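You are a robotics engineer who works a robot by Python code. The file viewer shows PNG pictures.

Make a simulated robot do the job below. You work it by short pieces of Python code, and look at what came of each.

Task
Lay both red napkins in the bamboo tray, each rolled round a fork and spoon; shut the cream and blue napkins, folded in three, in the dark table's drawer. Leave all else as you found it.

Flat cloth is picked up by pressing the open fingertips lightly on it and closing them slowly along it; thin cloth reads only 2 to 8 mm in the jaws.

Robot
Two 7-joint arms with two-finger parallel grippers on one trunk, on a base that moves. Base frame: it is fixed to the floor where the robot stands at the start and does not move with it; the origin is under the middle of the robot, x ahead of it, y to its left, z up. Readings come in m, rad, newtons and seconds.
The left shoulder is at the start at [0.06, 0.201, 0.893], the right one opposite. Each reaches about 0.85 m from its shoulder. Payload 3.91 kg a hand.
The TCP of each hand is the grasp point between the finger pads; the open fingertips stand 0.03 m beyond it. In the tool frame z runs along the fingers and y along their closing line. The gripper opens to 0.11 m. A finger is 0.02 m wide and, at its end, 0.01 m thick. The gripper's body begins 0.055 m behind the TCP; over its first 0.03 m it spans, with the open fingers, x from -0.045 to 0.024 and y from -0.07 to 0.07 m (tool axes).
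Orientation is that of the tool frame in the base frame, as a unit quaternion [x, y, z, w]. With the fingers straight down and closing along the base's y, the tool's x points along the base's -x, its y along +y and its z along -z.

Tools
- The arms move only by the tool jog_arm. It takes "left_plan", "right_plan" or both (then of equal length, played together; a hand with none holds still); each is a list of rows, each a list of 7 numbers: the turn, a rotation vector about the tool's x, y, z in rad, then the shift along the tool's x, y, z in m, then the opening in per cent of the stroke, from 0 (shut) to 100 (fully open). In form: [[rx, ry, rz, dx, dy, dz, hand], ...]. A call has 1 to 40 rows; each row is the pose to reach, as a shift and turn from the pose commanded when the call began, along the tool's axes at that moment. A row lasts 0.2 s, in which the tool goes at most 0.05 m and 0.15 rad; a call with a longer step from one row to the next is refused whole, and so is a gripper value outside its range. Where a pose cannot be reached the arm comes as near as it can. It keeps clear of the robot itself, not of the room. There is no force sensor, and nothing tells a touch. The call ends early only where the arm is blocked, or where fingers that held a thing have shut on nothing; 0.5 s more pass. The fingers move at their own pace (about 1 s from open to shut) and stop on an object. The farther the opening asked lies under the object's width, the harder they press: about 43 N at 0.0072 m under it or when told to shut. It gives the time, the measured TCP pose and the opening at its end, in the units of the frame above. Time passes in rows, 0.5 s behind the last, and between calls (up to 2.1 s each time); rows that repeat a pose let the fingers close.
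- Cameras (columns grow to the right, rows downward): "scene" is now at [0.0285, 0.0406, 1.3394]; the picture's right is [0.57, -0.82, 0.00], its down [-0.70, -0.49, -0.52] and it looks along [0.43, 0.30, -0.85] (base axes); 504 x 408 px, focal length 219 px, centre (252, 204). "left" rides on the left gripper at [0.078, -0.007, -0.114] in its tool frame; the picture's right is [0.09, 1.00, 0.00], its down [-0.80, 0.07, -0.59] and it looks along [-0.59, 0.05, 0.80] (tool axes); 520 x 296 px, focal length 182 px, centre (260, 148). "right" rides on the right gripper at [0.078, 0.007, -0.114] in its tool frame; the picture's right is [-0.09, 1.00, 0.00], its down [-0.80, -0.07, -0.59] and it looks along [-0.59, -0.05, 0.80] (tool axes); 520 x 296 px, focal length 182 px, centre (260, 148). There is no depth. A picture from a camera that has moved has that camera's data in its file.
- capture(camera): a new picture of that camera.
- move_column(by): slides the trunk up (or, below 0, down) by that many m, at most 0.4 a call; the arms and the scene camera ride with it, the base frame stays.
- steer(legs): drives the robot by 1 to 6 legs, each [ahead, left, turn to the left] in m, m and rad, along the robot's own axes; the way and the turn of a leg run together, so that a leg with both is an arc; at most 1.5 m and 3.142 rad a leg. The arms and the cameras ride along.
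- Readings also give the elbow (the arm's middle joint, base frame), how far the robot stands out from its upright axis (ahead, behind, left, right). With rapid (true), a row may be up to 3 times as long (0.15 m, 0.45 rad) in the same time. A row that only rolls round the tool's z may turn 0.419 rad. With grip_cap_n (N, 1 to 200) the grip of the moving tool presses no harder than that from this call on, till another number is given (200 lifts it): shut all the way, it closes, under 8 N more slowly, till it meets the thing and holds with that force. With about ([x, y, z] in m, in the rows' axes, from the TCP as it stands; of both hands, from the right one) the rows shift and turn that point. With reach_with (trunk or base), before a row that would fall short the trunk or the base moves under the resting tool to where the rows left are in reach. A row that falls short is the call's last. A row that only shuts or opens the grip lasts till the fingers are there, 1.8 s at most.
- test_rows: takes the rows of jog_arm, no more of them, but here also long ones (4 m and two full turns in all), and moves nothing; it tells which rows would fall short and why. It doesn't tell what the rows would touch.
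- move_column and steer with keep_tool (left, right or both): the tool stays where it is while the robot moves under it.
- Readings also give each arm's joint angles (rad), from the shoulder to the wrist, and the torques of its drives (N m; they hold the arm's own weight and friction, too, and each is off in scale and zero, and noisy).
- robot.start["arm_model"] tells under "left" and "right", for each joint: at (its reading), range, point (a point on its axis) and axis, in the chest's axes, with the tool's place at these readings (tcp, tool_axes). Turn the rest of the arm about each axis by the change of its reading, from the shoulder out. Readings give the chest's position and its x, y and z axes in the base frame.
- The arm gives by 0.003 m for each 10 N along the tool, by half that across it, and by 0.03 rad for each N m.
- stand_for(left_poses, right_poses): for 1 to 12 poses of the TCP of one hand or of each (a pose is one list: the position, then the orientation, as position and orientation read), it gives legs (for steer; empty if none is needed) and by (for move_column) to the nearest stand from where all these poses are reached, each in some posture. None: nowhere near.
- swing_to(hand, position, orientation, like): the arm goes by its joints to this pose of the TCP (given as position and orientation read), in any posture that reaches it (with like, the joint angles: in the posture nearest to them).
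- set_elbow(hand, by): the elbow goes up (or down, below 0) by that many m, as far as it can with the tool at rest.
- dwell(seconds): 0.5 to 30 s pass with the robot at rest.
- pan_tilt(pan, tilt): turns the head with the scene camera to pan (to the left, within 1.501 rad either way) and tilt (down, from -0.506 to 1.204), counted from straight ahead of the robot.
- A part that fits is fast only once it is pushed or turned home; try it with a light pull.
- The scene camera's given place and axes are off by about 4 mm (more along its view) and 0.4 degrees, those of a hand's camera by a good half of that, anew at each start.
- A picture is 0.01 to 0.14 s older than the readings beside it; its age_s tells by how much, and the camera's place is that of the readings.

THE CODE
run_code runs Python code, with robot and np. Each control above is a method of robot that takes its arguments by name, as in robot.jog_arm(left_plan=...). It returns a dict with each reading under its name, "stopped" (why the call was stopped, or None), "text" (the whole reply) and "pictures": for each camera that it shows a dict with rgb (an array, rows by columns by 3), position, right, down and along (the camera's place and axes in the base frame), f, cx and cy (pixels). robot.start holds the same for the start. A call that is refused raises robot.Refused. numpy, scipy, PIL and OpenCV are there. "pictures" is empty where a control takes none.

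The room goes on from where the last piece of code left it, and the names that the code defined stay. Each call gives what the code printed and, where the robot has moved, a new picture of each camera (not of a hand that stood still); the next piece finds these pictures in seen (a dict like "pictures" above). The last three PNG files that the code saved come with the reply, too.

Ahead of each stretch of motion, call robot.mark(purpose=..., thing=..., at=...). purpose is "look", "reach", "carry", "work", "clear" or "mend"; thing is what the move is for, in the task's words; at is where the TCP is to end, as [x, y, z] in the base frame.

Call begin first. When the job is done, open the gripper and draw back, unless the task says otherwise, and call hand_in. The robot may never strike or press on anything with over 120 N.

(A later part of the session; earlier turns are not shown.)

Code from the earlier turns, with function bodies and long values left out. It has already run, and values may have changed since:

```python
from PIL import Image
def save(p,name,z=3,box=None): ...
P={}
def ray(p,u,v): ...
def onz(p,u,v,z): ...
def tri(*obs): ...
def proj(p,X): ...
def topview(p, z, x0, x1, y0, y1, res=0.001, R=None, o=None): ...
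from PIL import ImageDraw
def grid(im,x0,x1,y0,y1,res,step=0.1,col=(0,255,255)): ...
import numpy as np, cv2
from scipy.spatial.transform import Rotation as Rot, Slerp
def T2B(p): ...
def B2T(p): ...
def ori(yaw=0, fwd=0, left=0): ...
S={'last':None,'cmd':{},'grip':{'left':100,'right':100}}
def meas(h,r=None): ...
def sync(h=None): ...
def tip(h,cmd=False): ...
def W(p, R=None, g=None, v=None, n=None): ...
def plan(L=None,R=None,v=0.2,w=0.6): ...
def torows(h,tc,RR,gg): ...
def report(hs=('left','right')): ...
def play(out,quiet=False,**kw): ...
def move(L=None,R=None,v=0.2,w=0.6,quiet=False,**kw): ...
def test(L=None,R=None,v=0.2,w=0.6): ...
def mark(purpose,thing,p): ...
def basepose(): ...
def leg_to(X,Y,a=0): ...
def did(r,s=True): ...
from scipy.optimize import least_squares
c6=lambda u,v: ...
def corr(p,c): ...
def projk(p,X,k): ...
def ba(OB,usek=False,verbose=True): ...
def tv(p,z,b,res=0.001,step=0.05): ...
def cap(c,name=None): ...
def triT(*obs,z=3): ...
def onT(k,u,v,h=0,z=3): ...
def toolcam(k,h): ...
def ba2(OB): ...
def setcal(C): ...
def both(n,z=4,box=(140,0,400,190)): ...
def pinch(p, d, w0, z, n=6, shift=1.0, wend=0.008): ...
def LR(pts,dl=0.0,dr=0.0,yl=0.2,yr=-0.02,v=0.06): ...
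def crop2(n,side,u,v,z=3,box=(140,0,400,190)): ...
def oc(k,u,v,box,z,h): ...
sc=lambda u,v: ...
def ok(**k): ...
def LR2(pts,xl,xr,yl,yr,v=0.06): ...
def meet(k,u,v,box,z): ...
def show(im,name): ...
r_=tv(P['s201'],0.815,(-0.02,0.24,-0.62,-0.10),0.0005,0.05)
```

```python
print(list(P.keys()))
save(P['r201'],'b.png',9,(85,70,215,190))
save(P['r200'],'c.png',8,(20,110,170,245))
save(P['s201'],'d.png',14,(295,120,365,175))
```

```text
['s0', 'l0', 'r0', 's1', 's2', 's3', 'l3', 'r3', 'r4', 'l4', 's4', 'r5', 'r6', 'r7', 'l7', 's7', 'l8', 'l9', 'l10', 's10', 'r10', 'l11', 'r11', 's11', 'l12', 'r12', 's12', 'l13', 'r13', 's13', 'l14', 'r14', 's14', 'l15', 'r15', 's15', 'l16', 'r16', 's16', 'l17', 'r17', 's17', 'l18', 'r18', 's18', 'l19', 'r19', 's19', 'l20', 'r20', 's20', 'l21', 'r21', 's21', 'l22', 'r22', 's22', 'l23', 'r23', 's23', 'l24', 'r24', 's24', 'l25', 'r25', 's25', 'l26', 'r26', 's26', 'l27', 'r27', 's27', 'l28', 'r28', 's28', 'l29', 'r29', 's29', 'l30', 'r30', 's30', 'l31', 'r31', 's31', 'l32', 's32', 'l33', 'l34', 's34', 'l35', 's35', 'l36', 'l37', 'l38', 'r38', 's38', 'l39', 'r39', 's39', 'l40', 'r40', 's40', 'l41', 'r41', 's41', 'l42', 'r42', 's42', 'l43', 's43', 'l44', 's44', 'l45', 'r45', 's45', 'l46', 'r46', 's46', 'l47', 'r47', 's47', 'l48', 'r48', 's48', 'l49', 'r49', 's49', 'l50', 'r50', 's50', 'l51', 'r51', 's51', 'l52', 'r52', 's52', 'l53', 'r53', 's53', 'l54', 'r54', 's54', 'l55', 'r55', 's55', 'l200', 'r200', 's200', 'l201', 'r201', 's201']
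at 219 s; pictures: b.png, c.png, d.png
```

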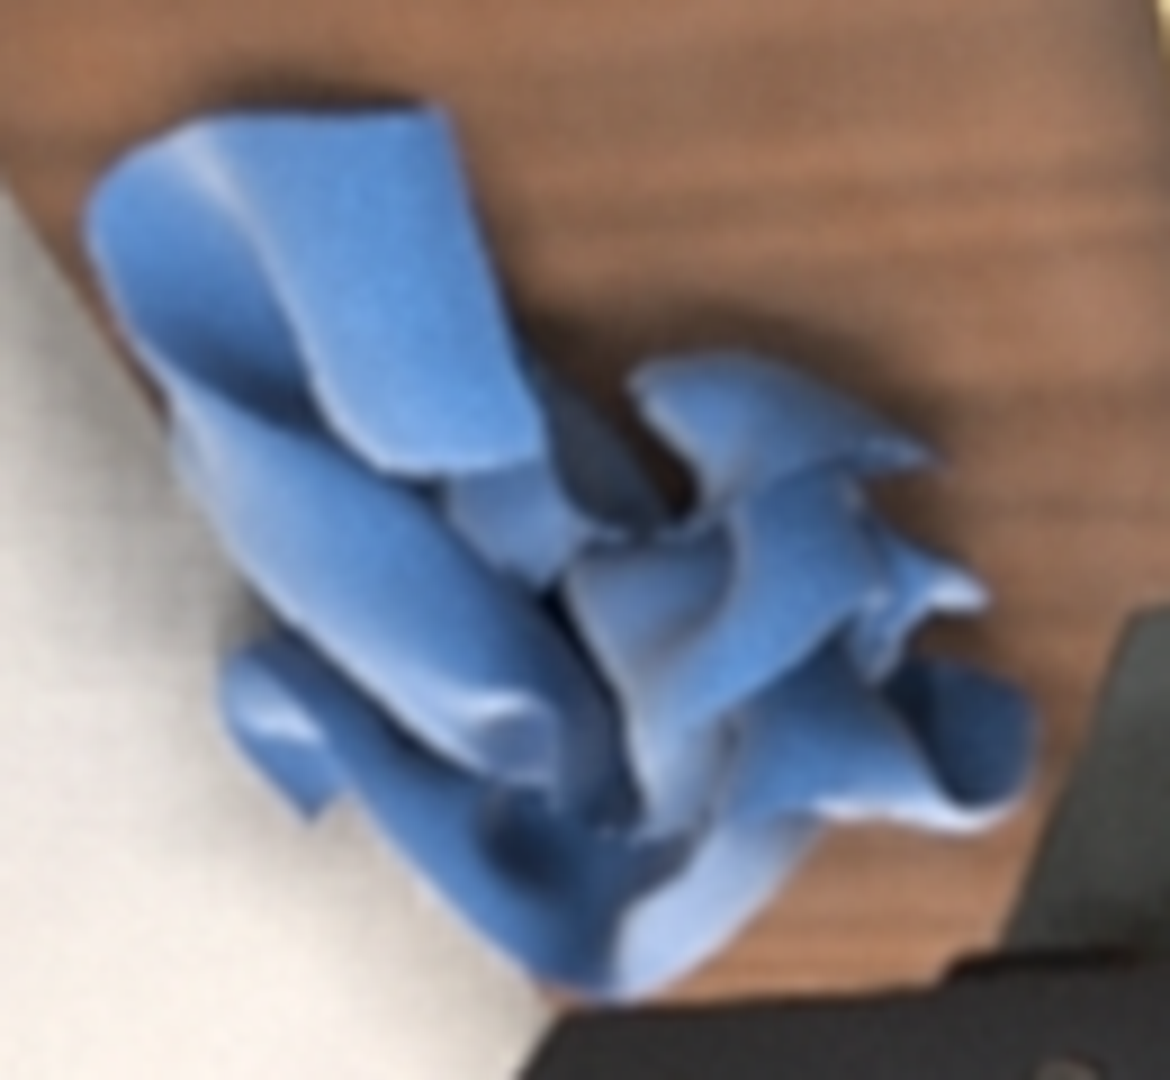

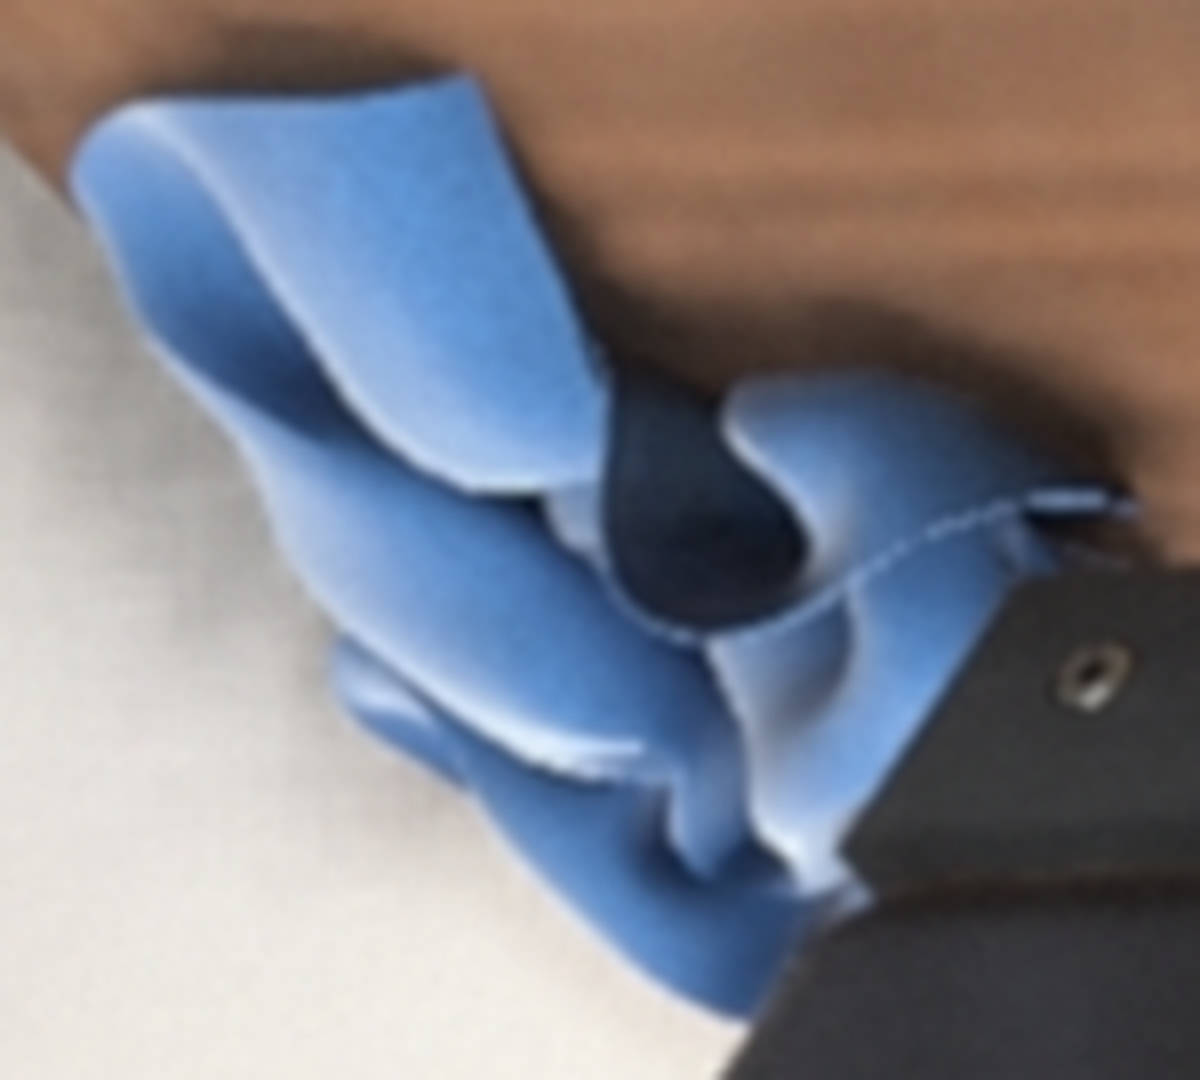

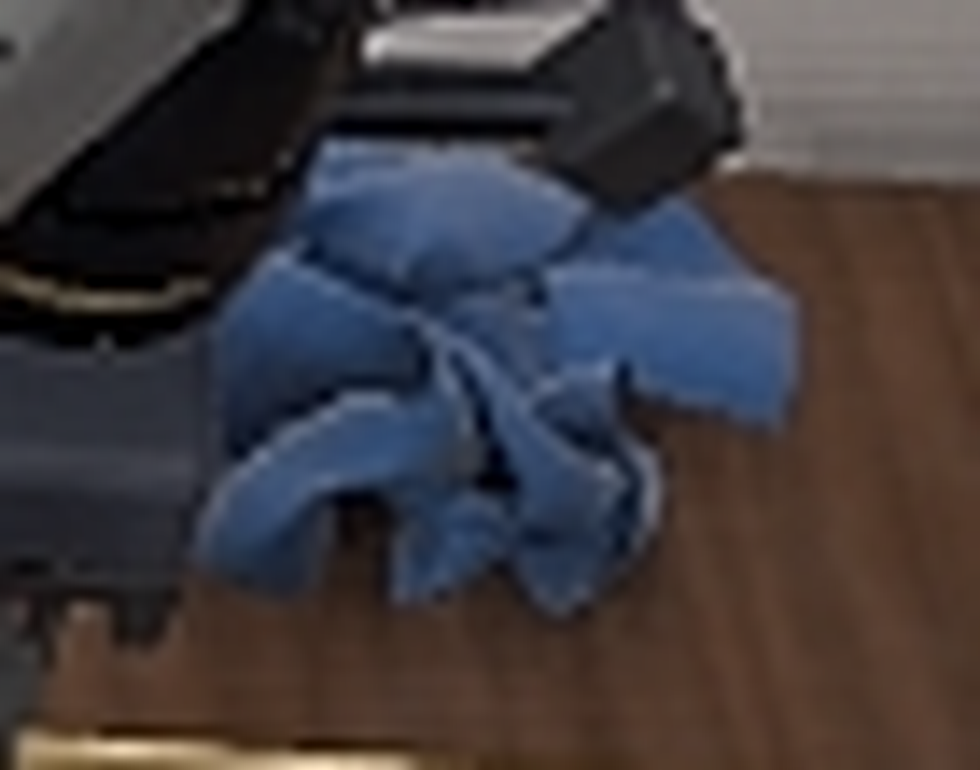

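```python
def cp(k,u,v,box,z): return (k,box[0]+u/z,box[1]+v/z)
b1=(85,70);b2=(20,110);b3=(295,120)
def T3(*o): return triT(*o,z=1)
print('A',T3(cp('r201',438,103,b1,9),cp('r200',470,72,b2,8),cp('s201',782,428,b3,14)))
print('B',T3(cp('r201',938,462,b1,9),cp('r200',1142,510,b2,8)))
print('B',T3(cp('r201',938,462,b1,9),cp('r200',1142,510,b2,8),cp('s201',560,615,b3,14)))
print('C',T3(cp('r201',312,825,b1,9),cp('r200',468,795,b2,8)))
print('ridgeA',T3(cp('r201',195,122,b1,9),cp('r200',135,100,b2,8),cp('s201',795,292,b3,14)))
print('A2',T3(cp('r201',545,455,b1,9),cp('r200',603,478,b2,8)))
print('A3',T3(cp('r201',385,468,b1,9),cp('r200',470,490,b2,8)))
# older scene views of the blue napkin
ims=[]
for k in ['s1','s2','s3','s4','s7','s10','s20','s30','s40','s45','s48','s50']:
    u=proj(P[k],T2B([0.39,-0.37,0.82]));u=np.array(u).ravel()
    print(k,u.round(0),B2T(P[k]['position']).round(2))
    if 0<u[0]<504 and 0<u[1]<408:
        im=Image.fromarray(P[k]['rgb']).crop((int(u[0])-35,int(u[1])-28,int(u[0])+35,int(u[1])+28)).resize((420,336),Image.BICUBIC);ImageDraw.Draw(im).text((3,3),k);ims.append(im)
M=Image.new('RGB',(420*4,336*3))
for i,im in enumerate(ims): M.paste(im,(420*(i%4),336*(i//4)))
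M.save('b.png')
```

```text
A (array([ 0.3713, -0.4754,  0.7981]), [0.0003, 0.001, 0.0013])
B (array([ 0.2817, -0.402 ,  0.8093]), [0.0022, 0.0022])
B (array([ 0.2831, -0.4006,  0.8073]), [0.0025, 0.002, 0.0009])
C (array([ 0.4959, -0.3009,  0.8186]), [0.0002, 0.0002])
ridgeA (array([ 0.4104, -0.479 ,  0.8147]), [0.0008, 0.0009, 0.0015])
A2 (array([ 0.3627, -0.4137,  0.8232]), [0.0017, 0.0017])
A3 (array([ 0.4064, -0.4058,  0.8189]), [0.0014, 0.0014])
s1 [262. 140.] [-0.37  0.13  1.35]
s2 [744. 362.] [-0.39  0.23  1.35]
s3 [394. 159.] [-0.31  0.14  1.44]
s4 [395. 159.] [-0.31  0.14  1.44]
s7 [394. 159.] [-0.31  0.13  1.44]
s10 [394. 159.] [-0.31  0.13  1.44]
s20 [394. 159.] [-0.31  0.13  1.44]
s30 [326. 152.] [-0.33 -0.14  1.44]
s40 [408. 166.] [-0.23  0.14  1.4 ]
s45 [408. 166.] [-0.23  0.14  1.4 ]
s48 [408. 166.] [-0.23  0.14  1.4 ]
s50 [408. 166.] [-0.23  0.14  1.4 ]
at 219 s; pictures: b.png
```

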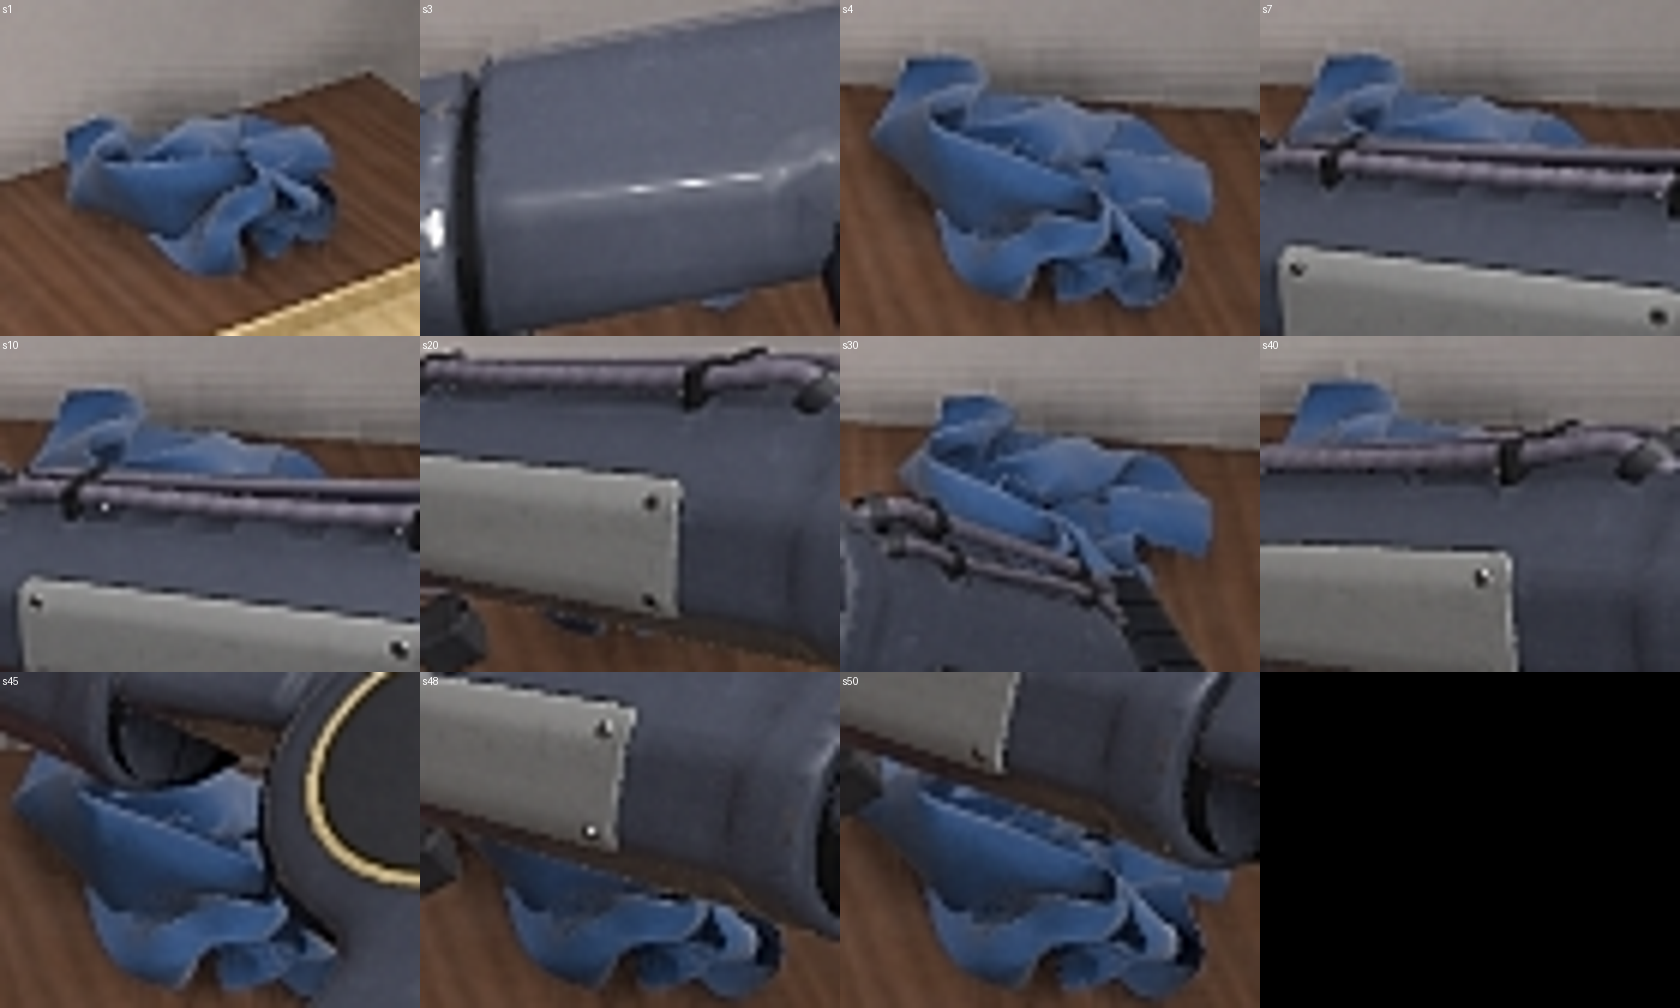

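```python
am=robot.start['arm_model']
for h in am:
    print(h)
    a=am[h]
    print(a if not isinstance(a,dict) else {k:v for k,v in a.items()})
print(S['last']['text'])
```

```text
left
{'at': [0.36146, 0.06213, -0.04189, 1.7928, -0.3475, 1.16745, -0.28397], 'range': [[-2.25147, 2.25147], [-1.46608, 2.05949], [-2.56563, 2.56563], [0.03491, 2.6529], [-2.86234, 2.86234], [-2.00713, 2.00713], [-3.00197, 3.00197]], 'point': [[0.059, 0.1455, -0.1507], [0.0588, 0.2005, 0.0005], [0.0646, 0.2372, 0.0948], [0.0781, 0.3229, 0.315], [0.1662, 0.3487, 0.2759], [0.3536, 0.4036, 0.1929], [0.3537, 0.4037, 0.1229]], 'axis': [[-0.0012, 0.342, 0.9397], [-0.3532, 0.879, -0.3204], [-0.0569, -0.362, -0.9305], [-0.392, 0.8652, -0.3126], [-0.8832, -0.2586, 0.3914], [-0.2808, 0.9598, 0.0008], [-0.001, -0.0011, 1.0]], 'slides': [False, False, False, False, False, False, False], 'tcp': [0.3538, 0.4038, -0.0121], 'tool_axes': [[-1.0, -0.0006, -0.001], [-0.0006, 1.0, 0.0011], [0.001, 0.0011, -1.0]]}
right
{'at': [-0.54594, 0.60807, 0.4215, 1.89857, -0.51714, 1.04266, 1.27985], 'range': [[-2.25147, 2.25147], [-1.46608, 2.05949], [-2.56563, 2.56563], [0.03491, 2.6529], [-2.86234, 2.86234], [-2.00713, 2.00713], [-3.00197, 3.00197]], 'point': [[0.059, -0.1469, -0.151], [0.0588, -0.2023, 0.0001], [0.1082, -0.2026, 0.0887], [0.2235, -0.2035, 0.2953], [0.2483, -0.1209, 0.245], [0.301, 0.0546, 0.1381], [0.301, 0.0546, 0.0681]], 'axis': [[0.0012, 0.3438, -0.9391], [-0.5195, 0.8026, 0.2932], [0.4871, -0.0037, 0.8733], [-0.7613, 0.4883, 0.4267], [0.2484, 0.8274, -0.5037], [-0.9579, 0.2873, -0.0005], [0.0006, 0.0002, -1.0]], 'slides': [False, False, False, False, False, False, False], 'tcp': [0.3011, 0.0547, -0.0669], 'tool_axes': [[-1.0, 0.0005, -0.0006], [0.0005, 1.0, 0.0002], [0.0006, 0.0002, -1.0]]}
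time_s: 218.6
left_position: [0.6248, -0.1797, 0.969]
left_orientation: [0.812, -0.577, 0.046, -0.069]
left_grip_width: 0.0403
left_joint angles: [-1.016, 0.833, -0.628, 1.246, 0.066, 1.21, 2.066]
left_joint torques: [-4.8, -12.15, -0.9, -5.66, -0.12, -0.29, 0.07]
left_elbow: [0.289, -0.15, 1.239]
right_position: [0.7062, -0.4147, 0.9686]
right_orientation: [0.812, -0.578, 0.047, -0.071]
right_grip_width: 0.05
right_joint angles: [0.112, 0.304, 0.068, 1.527, -0.389, 1.14, -1.517]
right_joint torques: [-4.3, -9.88, 3.53, -7.4, -0.24, -0.21, 0.22]
right_elbow: [0.391, -0.54, 1.251]
left joints allow a turn about the tool's z of: [5.585, -1.396]
right joints allow a turn about the tool's z of: [5.411, -1.571]
trunk travel left (down, up): [-0.396, 0.194]
robot x, y, heading: [0.1335, -0.289, 0.336]
stands out: [0.54, 0.29, 0.3, 0.41]
chest position: [0.1359, -0.2888, 0.952]
chest axes: [[0.9442, 0.3295, -0.0019], [-0.3294, 0.9442, 0.001], [0.0021, -0.0004, 1.0]]
head pan, tilt: [0.098, 0.951]
at 219 s; pictures: none, as the robot has not moved
```

```python
def fk(h,q):
    a=am[h];Rm=np.eye(3);t=np.zeros(3);pts=[]
    for i in range(7):
        p=np.array(a['point'][i]);ax=np.array(a['axis'][i]);ax=ax/np.linalg.norm(ax)
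        pts.append(Rm@p+t)
        Ri=Rot.from_rotvec(ax*(q[i]-a['at'][i])).as_matrix()
        t=Rm@(p-Ri@p)+t;Rm=Rm@Ri
    return Rm@np.array(a['tcp'])+t,Rot.from_matrix(Rm@np.array(a['tool_axes']).T),np.array(pts)
def ik(h,ptip,R,q0,chest):
    lo,hi=np.array(am[h]['range']).T;pt=np.array(ptip)-R.apply([0,0,0.03])-chest
    def f(q):
        p,Rq,_=fk(h,q);return np.r_[(p-pt)*10,(Rq*R.inv()).as_rotvec()*3,0.01*(q-q0)]
    s=least_squares(f,np.clip(q0,lo+1e-3,hi-1e-3),bounds=(lo,hi));p,Rq,pts=fk(h,s.x)
    return s.x,np.linalg.norm(p-pt),pts+chest
def preview(h,ws,chest,q0=None,p0=None,R0=None):
    q=np.array(S['last'][h+'_joint angles'] if q0 is None else q0);chest=np.array(chest)
    p,R,_=fk(h,q);p=p+chest+R.apply([0,0,0.03])
    for p1,R1 in ws:
        p1=np.array(p1);sl=Slerp([0,1],Rot.concatenate([R,R1]));em=0
        for t in np.linspace(0,1,9)[1:]:
            q,e,pts=ik(h,p+(p1-p)*t,sl(t),q,chest);em=max(em,e)
        p,R=p1,R1
        print(h,p1.round(3),'q',q.round(2),'err',round(em,4),'elb',pts[3].round(2),'wrist',pts[5].round(2))
    return q
def point(az,el,top=True):
    # fingers point to azimuth az (deg, left of +X), el deg below horizontal; closing line horizontal; camera on top or beneath
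    return Rot.from_rotvec([0,0,np.radians(az)])*ori(180 if top else 0,90-el)
ch=B2T(S['last']['chest position'])
for h in ['left','right']:
    p,R,_=fk(h,S['last'][h+'_joint angles']);print(p+ch,meas(h)[0],(R*meas(h)[1].inv()).magnitude())
c1=[-0.275,-0.163,0.952]
q=preview('right',[([0.385,-0.464,0.85],ori(90)),([0.385,-0.464,0.80],ori(90)),([0.36,-0.40,1.0],ori(90,15)),([0.33,-0.26,1.30],ori(90,70))],c1)
for az,el in [(-90,20),(-60,20),(-45,20),(-30,20)]:
    print(az,el);preview('left',[([0.22,-0.05,0.97],point(az,el)),([0.3,-0.2,0.92],point(az,el))],c1)
for az,el in [(-60,20),(-30,20)]:
    print(az,el,'cam under');preview('left',[([0.22,-0.05,0.97],ori(0,20)),([0.22,-0.05,0.97],point(az,el,False)),([0.3,-0.2,0.92],point(az,el,False))],c1)
```

```text
[ 0.114  -0.2229  0.9707] [ 0.1156 -0.221   0.969 ] 0.004167884959515262
[ 0.1138 -0.4704  0.9701] [ 0.1152 -0.4697  0.9686] 0.0044744501921038776
right [ 0.385 -0.464  0.85 ] q [ 0.09  1.04  0.05  0.57 -0.39  1.51 -1.62] err 0.0 elb [ 0.07 -0.45  1.1 ] wrist [ 0.39 -0.46  1.08]
right [ 0.385 -0.464  0.8  ] q [ 0.12  1.07  0.05  0.66 -0.4   1.39 -1.6 ] err 0.0 elb [ 0.08 -0.45  1.09] wrist [ 0.39 -0.46  1.04]
right [ 0.36 -0.4   1.  ] q [-0.09  0.66  0.07  0.9  -0.43  1.37 -1.44] err 0.0 elb [-0.01 -0.44  1.21] wrist [ 0.3  -0.4   1.23]
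right [ 0.33 -0.26  1.3 ] q [-0.6   0.3   0.07  1.14 -1.04  0.9  -0.84] err 0.0 elb [-0.13 -0.42  1.27] wrist [ 0.11 -0.26  1.38]
-90 20
left [ 0.22 -0.05  0.97] q [-0.02  0.56 -0.32  1.54  1.    1.5   0.97] err 0.0 elb [-0.04  0.13  1.22] wrist [0.22 0.17 1.05]
left [ 0.3  -0.2   0.92] q [-0.19  0.89 -0.22  1.3   1.14  1.25  1.06] err 0.0 elb [0.04 0.06 1.17] wrist [0.3  0.02 1.  ]
-60 20
left [ 0.22 -0.05  0.97] q [-0.18  0.3  -0.44  1.99  1.33  0.99  0.89] err 0.0 elb [-0.12  0.13  1.26] wrist [0.11 0.14 1.05]
left [ 0.3  -0.2   0.92] q [-0.34  0.68 -0.26  1.77  1.71  0.74  0.75] err 0.0 elb [-0.02  0.06  1.22] wrist [ 0.19 -0.01  1.  ]
-45 20
left [ 0.22 -0.05  0.97] q [-0.31  0.19 -0.46  2.17  1.65  0.7   0.74] err 0.0 elb [-0.16  0.13  1.27] wrist [0.06 0.11 1.05]
left [ 0.3  -0.2   0.92] q [-0.52  0.65 -0.35  1.92  2.27  0.61  0.43] err 0.0 elb [-0.04  0.03  1.24] wrist [ 0.14 -0.04  1.  ]
-30 20
left [ 0.22 -0.05  0.97] q [-0.59  0.14 -0.58  2.31  2.31  0.49  0.31] err 0.0 elb [-0.18  0.13  1.28] wrist [0.03 0.06 1.05]
left [ 0.3  -0.2   0.92] q [-0.84  0.71 -0.56  2.    2.86  0.59  0.21] err 0.0 elb [-0.07 -0.03  1.25] wrist [ 0.11 -0.09  1.  ]
-60 20 cam under
left [ 0.22 -0.05  0.97] q [-0.77  0.35 -0.44  1.67 -0.36  0.97  0.49] err 0.0 elb [-0.13  0.07  1.28] wrist [ 0.14 -0.05  1.19]
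left [ 0.22 -0.05  0.97] q [ 0.11  0.27 -0.09  1.99  1.26  0.9  -2.22] err 0.0 elb [-0.13  0.16  1.25] wrist [0.11 0.14 1.05]
left [ 0.3  -0.2   0.92] q [-0.1   0.66  0.06  1.77  1.61  0.58 -2.42] err 0.0 elb [-0.01  0.11  1.21] wrist [ 0.19 -0.01  1.  ]
-30 20 cam under
left [ 0.22 -0.05  0.97] q [-0.77  0.35 -0.44  1.67 -0.36  0.97  0.49] err 0.0 elb [-0.13  0.07  1.28] wrist [ 0.14 -0.05  1.19]
left [ 0.22 -0.05  0.97] q [-0.68  0.15 -0.68  2.31 -0.85 -0.51  0.34] err 0.0 elb [-0.18  0.12  1.28] wrist [0.03 0.06 1.05]
left [ 0.3  -0.2   0.92] q [-0.87  0.72 -0.6   2.   -0.3  -0.6   0.26] err 0.0 elb [-0.07 -0.04  1.25] wrist [ 0.11 -0.09  1.  ]
at 219 s; pictures: none, as the robot has not moved
```

```python
mark('reach','blue napkin',[0.382,-0.464,0.845])
did(robot.steer(legs=[leg_to(-0.277,-0.163,0)]));print(basepose(),S['last']['stopped'])
Lw=[W([0.21,0.0,0.99],point(-75,25),g=0.06)]
Rw=[W([0.381,-0.464,0.845],ori(90,3),g=0.030)]
print(ok(L=Lw,R=Rw))
move(L=Lw,R=Rw,v=0.22,w=0.7)
both('202');save(P['r202'],'b.png',5,(130,0,390,190))
```

```text
[-0.2776 -0.1651  0.003 ] None
10 rows: every row is in reach
True
left tip [0.21   0.0014 0.9896] err mm [-0.1  1.5 -0.5] deg [-0.2 -0.   0. ] w 0.0583 q [-0.075, 0.34, -0.459, 1.705, 0.99, 1.339, 1.059] tq [-4.31, -9.0, 1.52, -4.51, 0.76, 0.42, 0.07] elb [-0.1   0.14  1.25]
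right tip [ 0.3807 -0.4643  0.8457] err mm [-0.3 -0.3  0.7] deg [-0.1 -0.   0.1] w 0.0301 q [0.108, 0.948, 0.054, 0.752, -0.398, 1.37, -1.593] tq [-6.18, -16.03, 2.71, -7.66, -0.14, 0.07, 0.12] elb [ 0.06 -0.46  1.13]
t 223.3 stopped None chest [-0.274 -0.162  0.952]
at 223 s; pictures: scene, right, left, b.png
```

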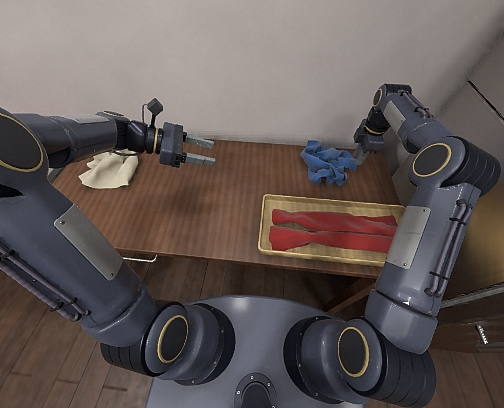

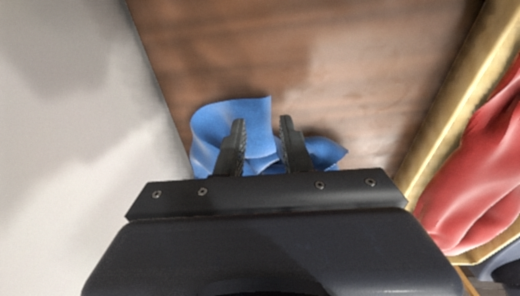

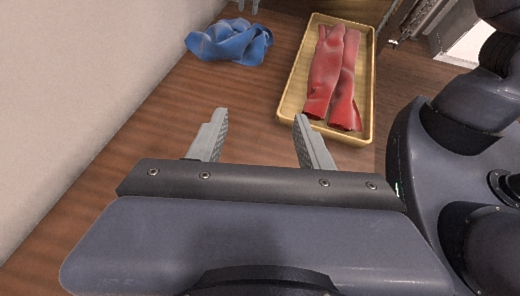

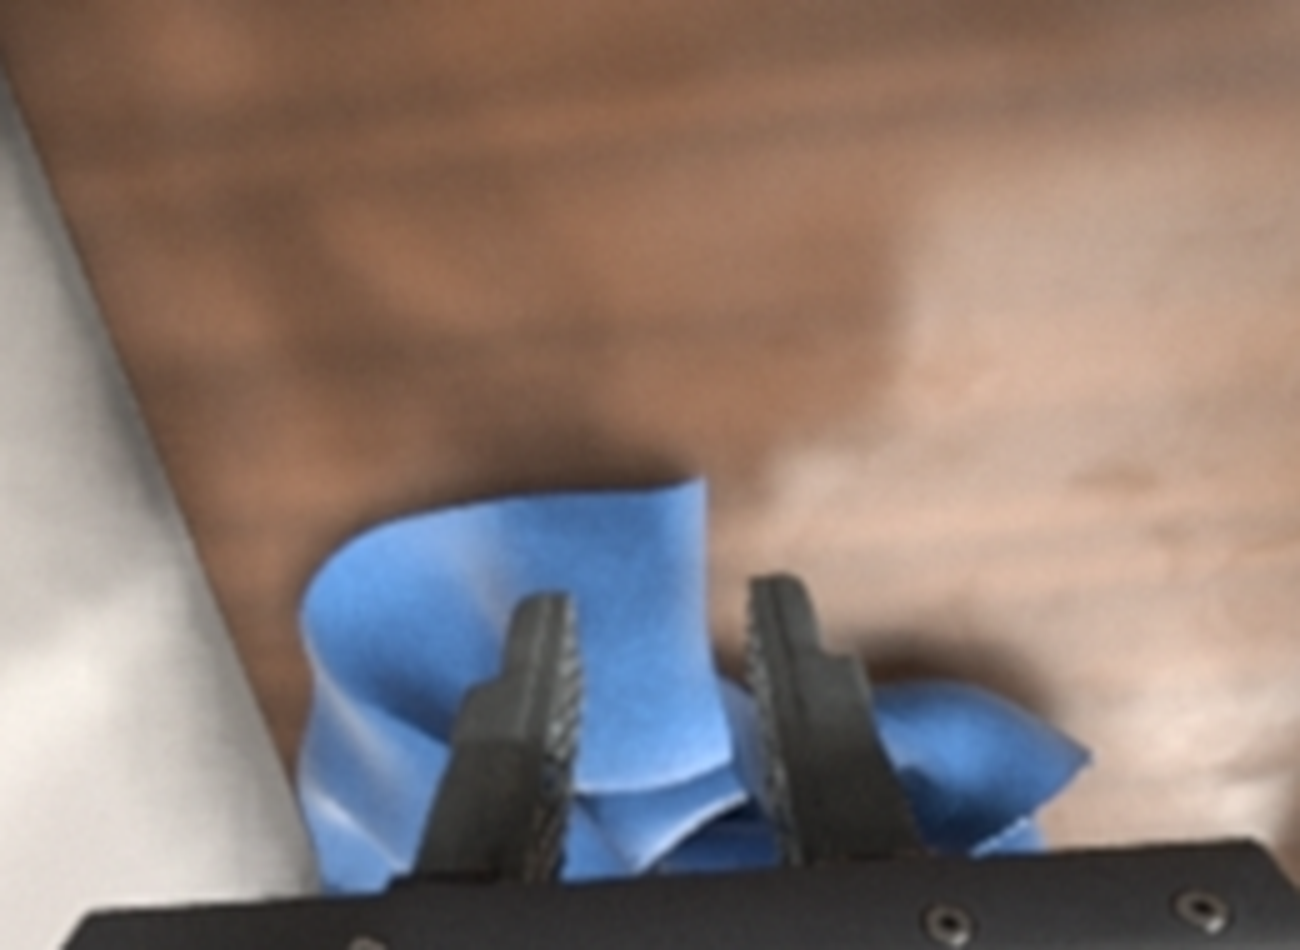

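```python
b4=(130,0)
print('A',T3(cp('r201',438,103,b1,9),cp('r200',470,72,b2,8),cp('r202',704,476,b4,5)))
print('B',T3(cp('r201',938,462,b1,9),cp('r200',1142,510,b2,8),cp('r202',1092,757,b4,5)))
print('A2',T3(cp('r201',545,455,b1,9),cp('r200',603,478,b2,8),cp('r202',730,755,b4,5)))
for u,v in [(704,476),(705,560),(708,640),(600,490),(500,497)]: print(oc('r202',u,v,b4,5,0.0),oc('r202',u,v,b4,5,0.008))
print(pinch([0.368,-0.463],np.array([-1,0]),0.03,0.7995,5))
save(P['l202'],'b.png',10,(175,5,290,75));save(P['l202'],'c.png',10,(285,60,385,150))
```

```text
A (array([ 0.3725, -0.4746,  0.7965]), [0.0005, 0.0002, 0.0006])
B (array([ 0.282 , -0.402 ,  0.8089]), [0.0021, 0.0023, 0.0005])
A2 (array([ 0.3689, -0.4114,  0.8181]), [0.0026, 0.0022, 0.0024])
[ 0.3724 -0.4751  0.7995] [ 0.3722 -0.478   0.8075]
[ 0.3732 -0.4557  0.7995] [ 0.3729 -0.4595  0.8075]
[ 0.3735 -0.435   0.7995] [ 0.3733 -0.4396  0.8075]
[ 0.3949 -0.4735  0.7995] [ 0.3938 -0.4765  0.8075]
[ 0.417  -0.4734  0.7995] [ 0.4149 -0.4764  0.8075]
Traceback (most recent call last):
  File "code86", line 6, in <module>
    print(pinch([0.368,-0.463],np.array([-1,0]),0.03,0.7995,5))
          ~~~~~^^^^^^^^^^^^^^^^^^^^^^^^^^^^^^^^^^^^^^^^^^^^^^^
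  File "code20", line 7, in pinch
    w=w0+(wend-w0)*i/n;q=p+d*(w0-w)/2*shift;q[2]=z
                                            ~^^^
IndexError: index 2 is out of bounds for axis 0 with size 2
at 223 s; pictures: none, as the robot has not moved
```

```python
mark('reach','blue napkin',[0.37,-0.463,0.7985])
p=np.array([0.3835,-0.463,0.7985])
move(R=[W(p+[0,0,0.012],ori(90,0)),W(p,v=0.03)],v=0.12)
both('203');save(P['r203'],'b.png',5,(130,0,390,190))
move(R=pinch(p,np.array([-1.,0,0]),0.030,0.7985,5))
both('204');save(P['r204'],'c.png',5,(130,0,390,190))
save(P['l202'],'d.png',10,(175,5,290,75))
```

```text
right tip [ 0.3838 -0.4633  0.8011] err mm [ 0.3 -0.3  2.6] deg [ 0.2 -0.   0.1] w 0.0301 q [0.127, 1.051, 0.051, 0.689, -0.394, 1.375, -1.602] tq [-5.92, -15.36, 2.0, -6.38, -0.24, -0.17, 0.23] elb [ 0.08 -0.46  1.1 ]
t 224.4 stopped None chest [-0.274 -0.162  0.952]
right tip [ 0.3728 -0.4636  0.8011] err mm [ 0.3 -0.6  2.6] deg [-0.  -0.   0.1] w 0.0 q [0.131, 1.005, 0.047, 0.78, -0.398, 1.335, -1.587] tq [-5.91, -14.44, 1.94, -5.86, -0.19, 0.11, 0.21] elb [ 0.07 -0.46  1.11]
t 226.7 stopped None chest [-0.275 -0.162  0.952]
at 227 s; pictures: scene, right, b.png, c.png, d.png
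```

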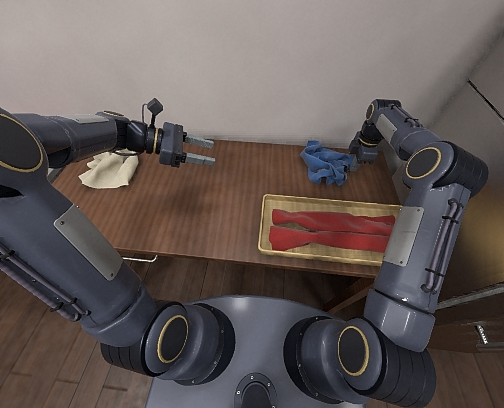

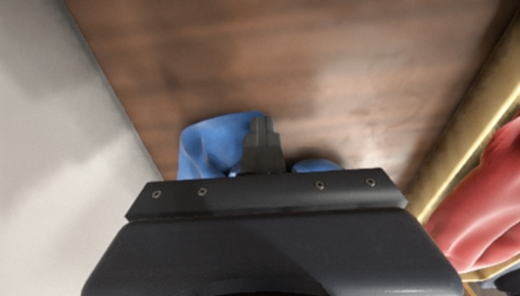

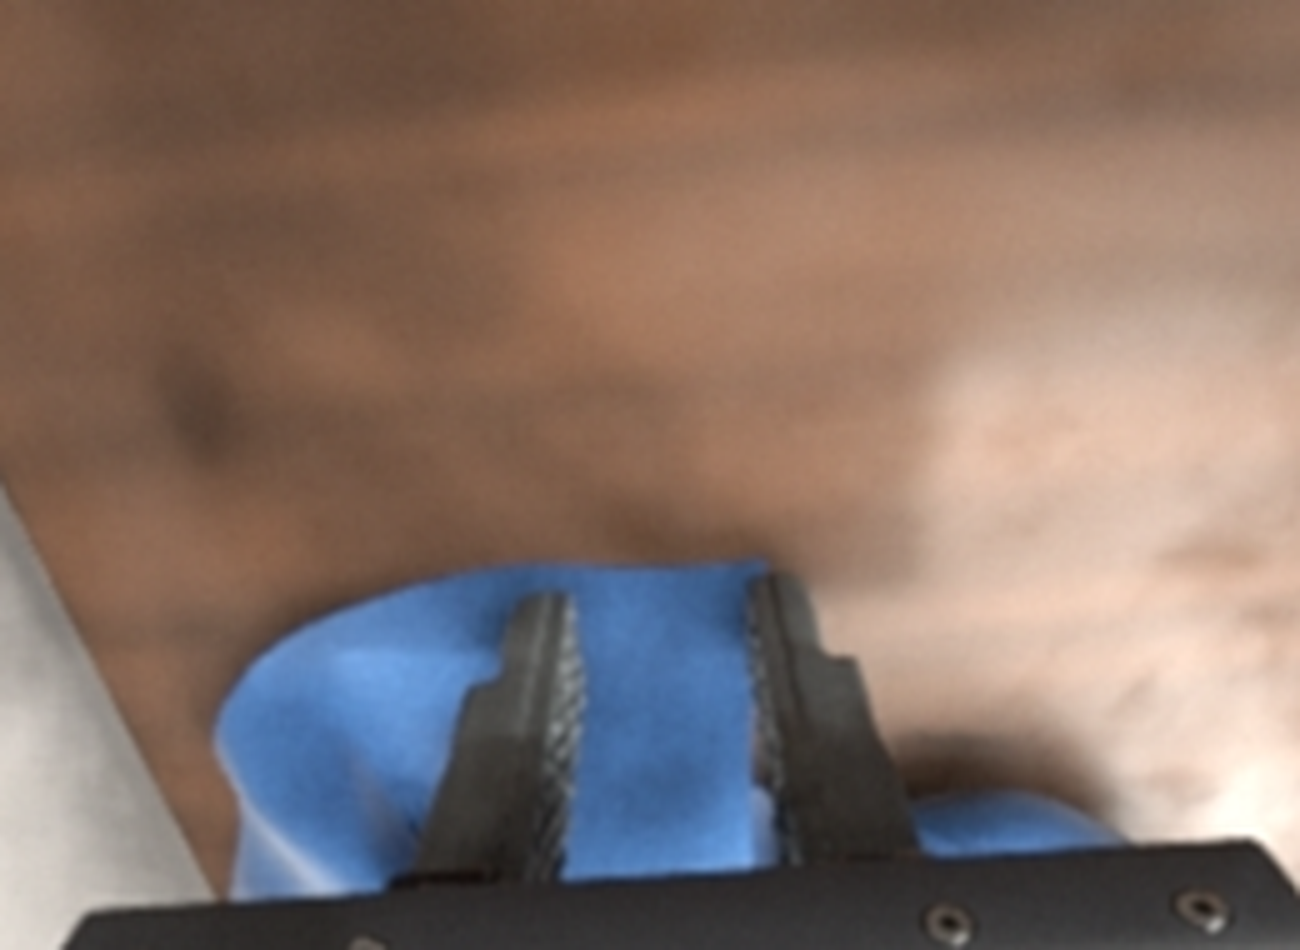

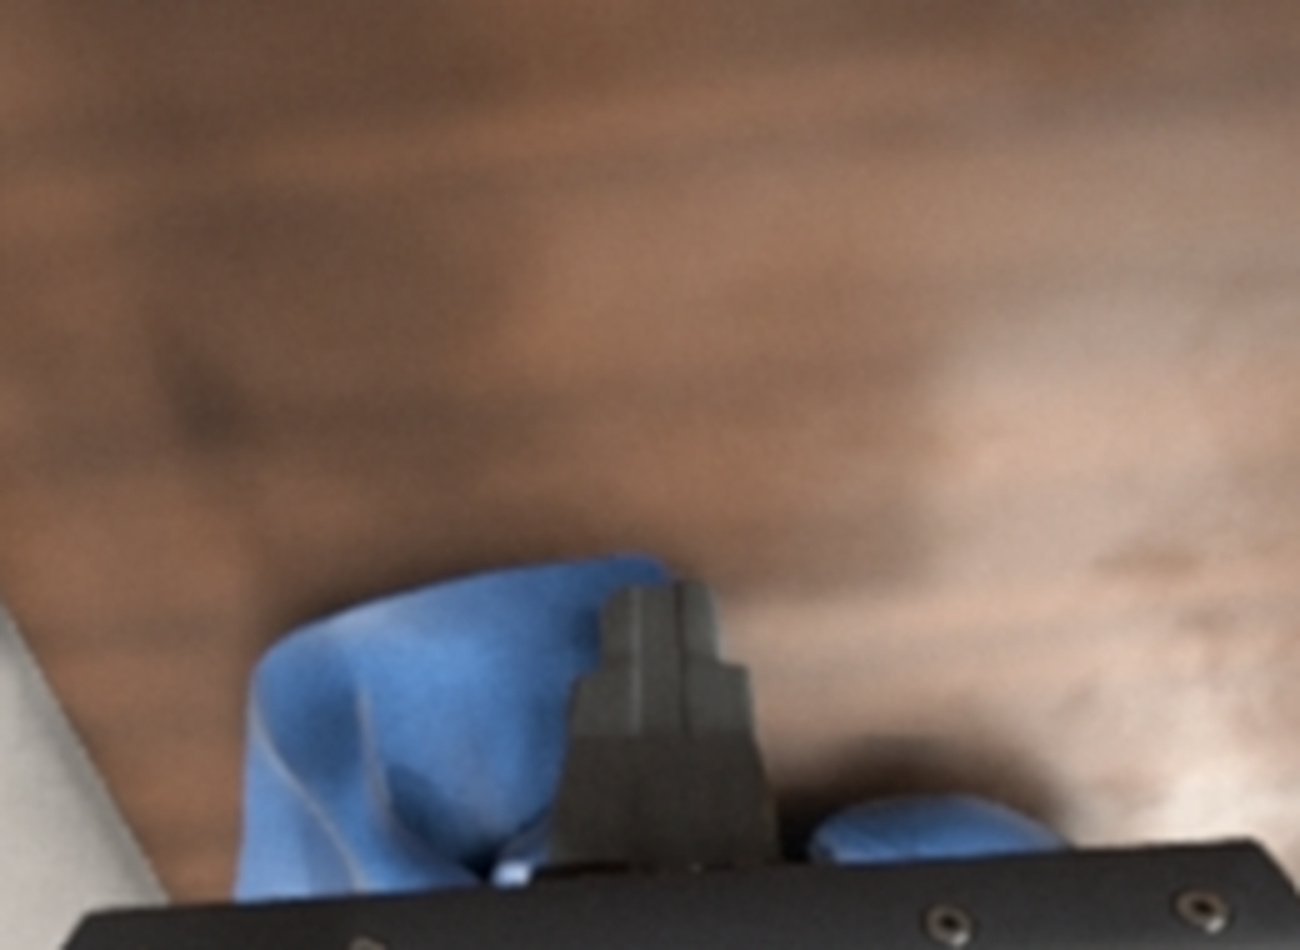

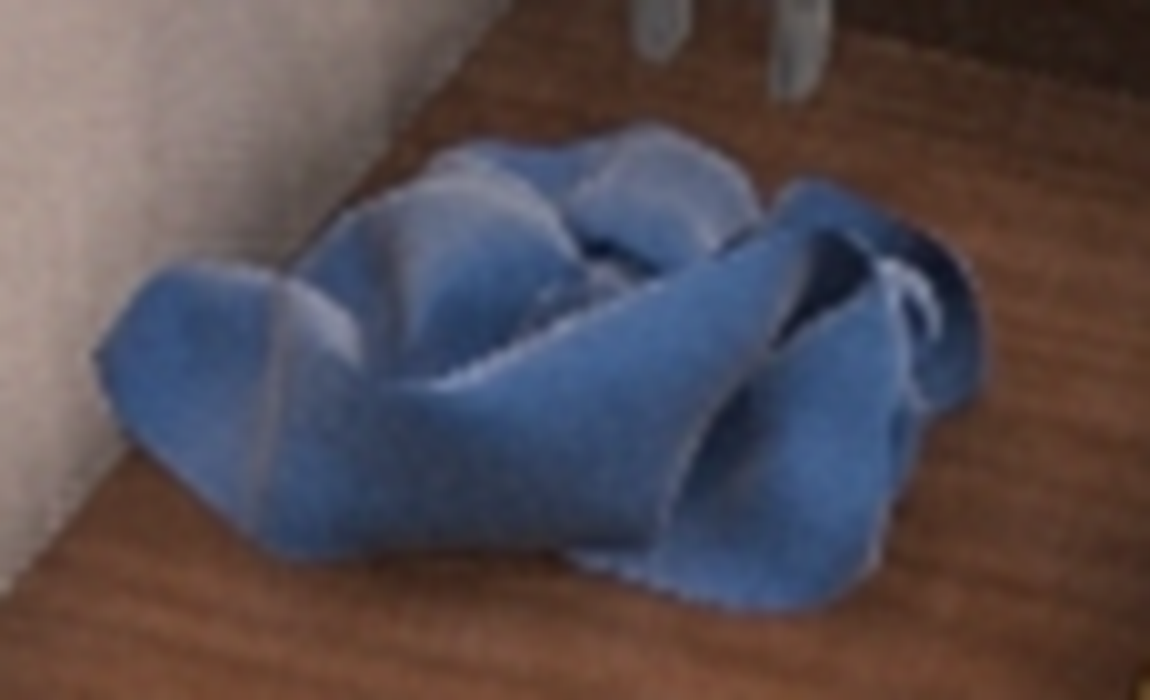

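```python
mark('carry','blue napkin',[0.34,-0.27,1.30])
move(R=[W([0.372,-0.461,0.83],ori(90,0)),W([0.37,-0.45,0.90],ori(90,4))],v=0.12)
both('205');save(P['r205'],'c.png',5,(130,0,390,190));save(P['l205'],'d.png',6,(150,0,330,100))
```

```text
right tip [ 0.369 -0.45   0.9  ] err mm [-0.9 -0.1 -0. ] deg [0.2 0.2 0.1] w 0.0 q [0.059, 0.857, 0.059, 0.773, -0.393, 1.442, -1.567] tq [-6.0, -16.08, 2.49, -7.06, -0.2, -0.14, 0.22] elb [ 0.04 -0.45  1.15]
t 228.8 stopped None chest [-0.274 -0.162  0.952]
at 229 s; pictures: scene, right, c.png, d.png
```

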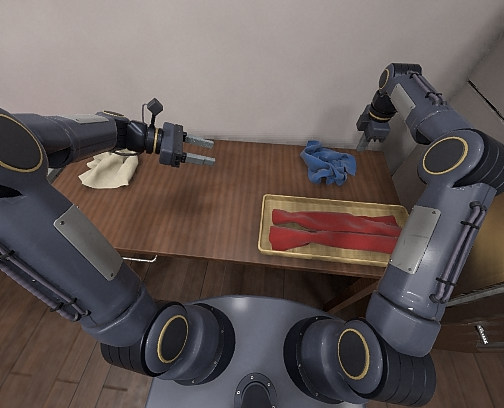

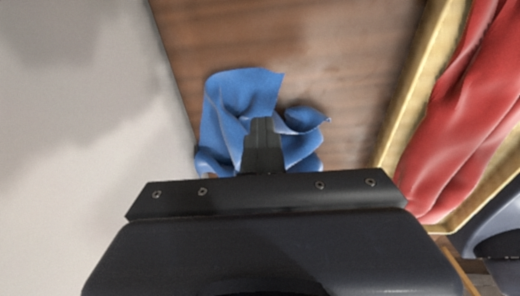

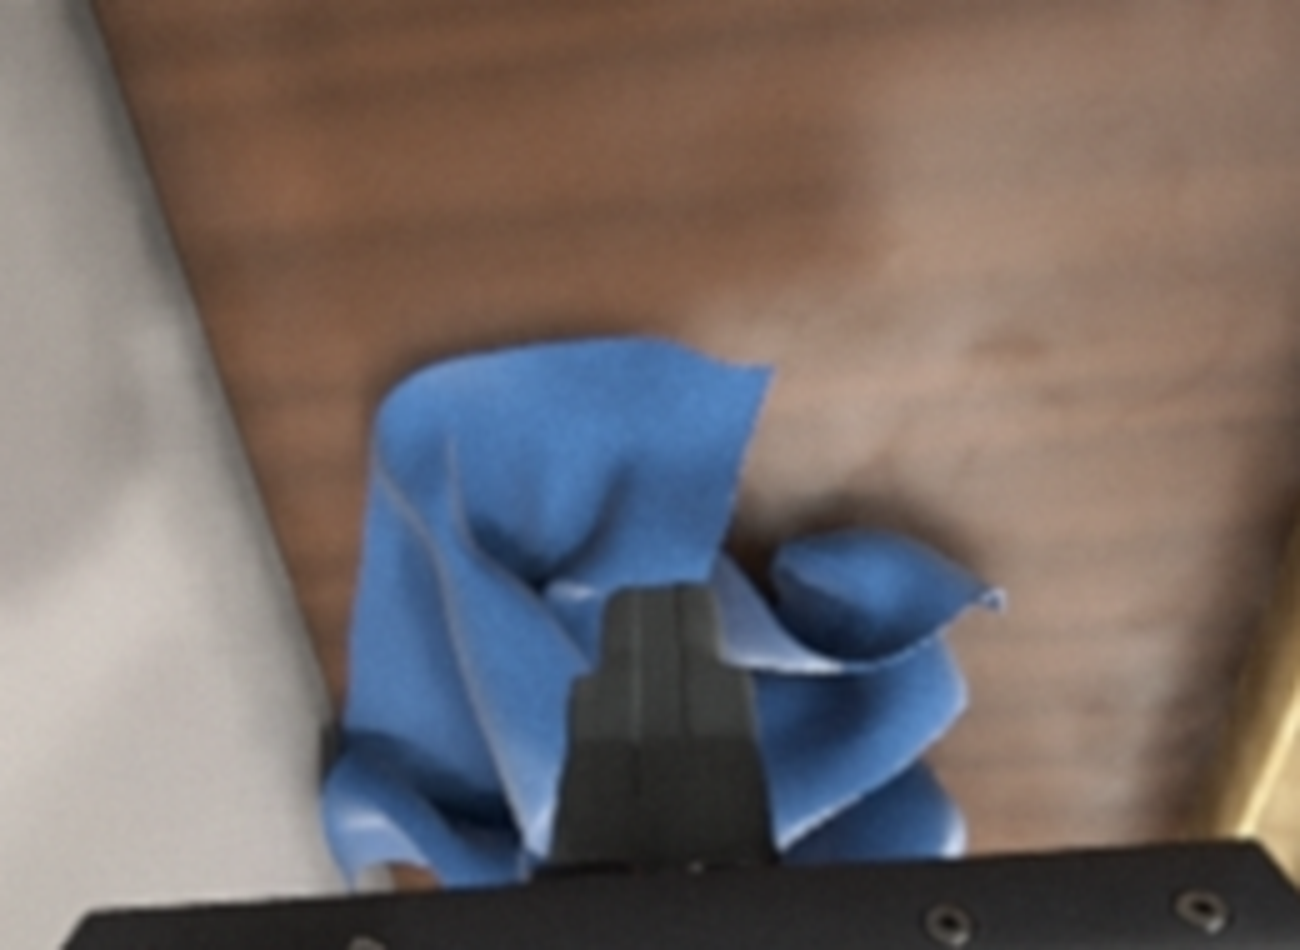

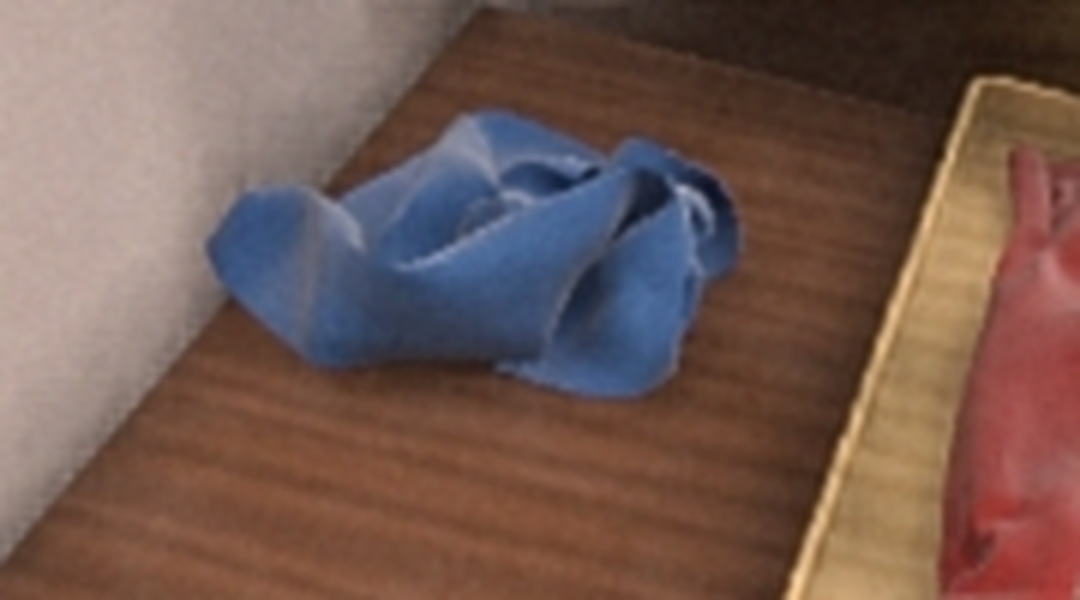

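```python
for u,v in [(772,368),(748,455),(722,545),(720,360),(660,337),(550,345),(430,368),(380,415)]: print((u,v),oc('r205',u,v,b4,5,0.0),oc('r205',u,v,b4,5,0.01))
save(P['s205'],'d.png',14,(295,130,370,192))
show(tv(P['r205'],0.802,(0.26,0.50,-0.53,-0.33),0.00025,0.01),'c.png')
```

```text
(772, 368) [ 0.3449 -0.4674  0.7995] [ 0.3453 -0.47    0.8095]
(748, 455) [ 0.3515 -0.4454  0.7995] [ 0.3516 -0.4489  0.8095]
(722, 545) [ 0.3595 -0.4198  0.7995] [ 0.3593 -0.4244  0.8095]
(720, 360) [ 0.358  -0.4703  0.7995] [ 0.3578 -0.4728  0.8095]
(660, 337) [ 0.3727 -0.4768  0.7995] [ 0.372  -0.479   0.8095]
(550, 345) [ 0.4008 -0.4769  0.7995] [ 0.3989 -0.4791  0.8095]
(430, 368) [ 0.4331 -0.4736  0.7995] [ 0.4298 -0.4759  0.8095]
(380, 415) [ 0.4496 -0.4626  0.7995] [ 0.4457 -0.4654  0.8095]
at 229 s; pictures: d.png, c.png
```

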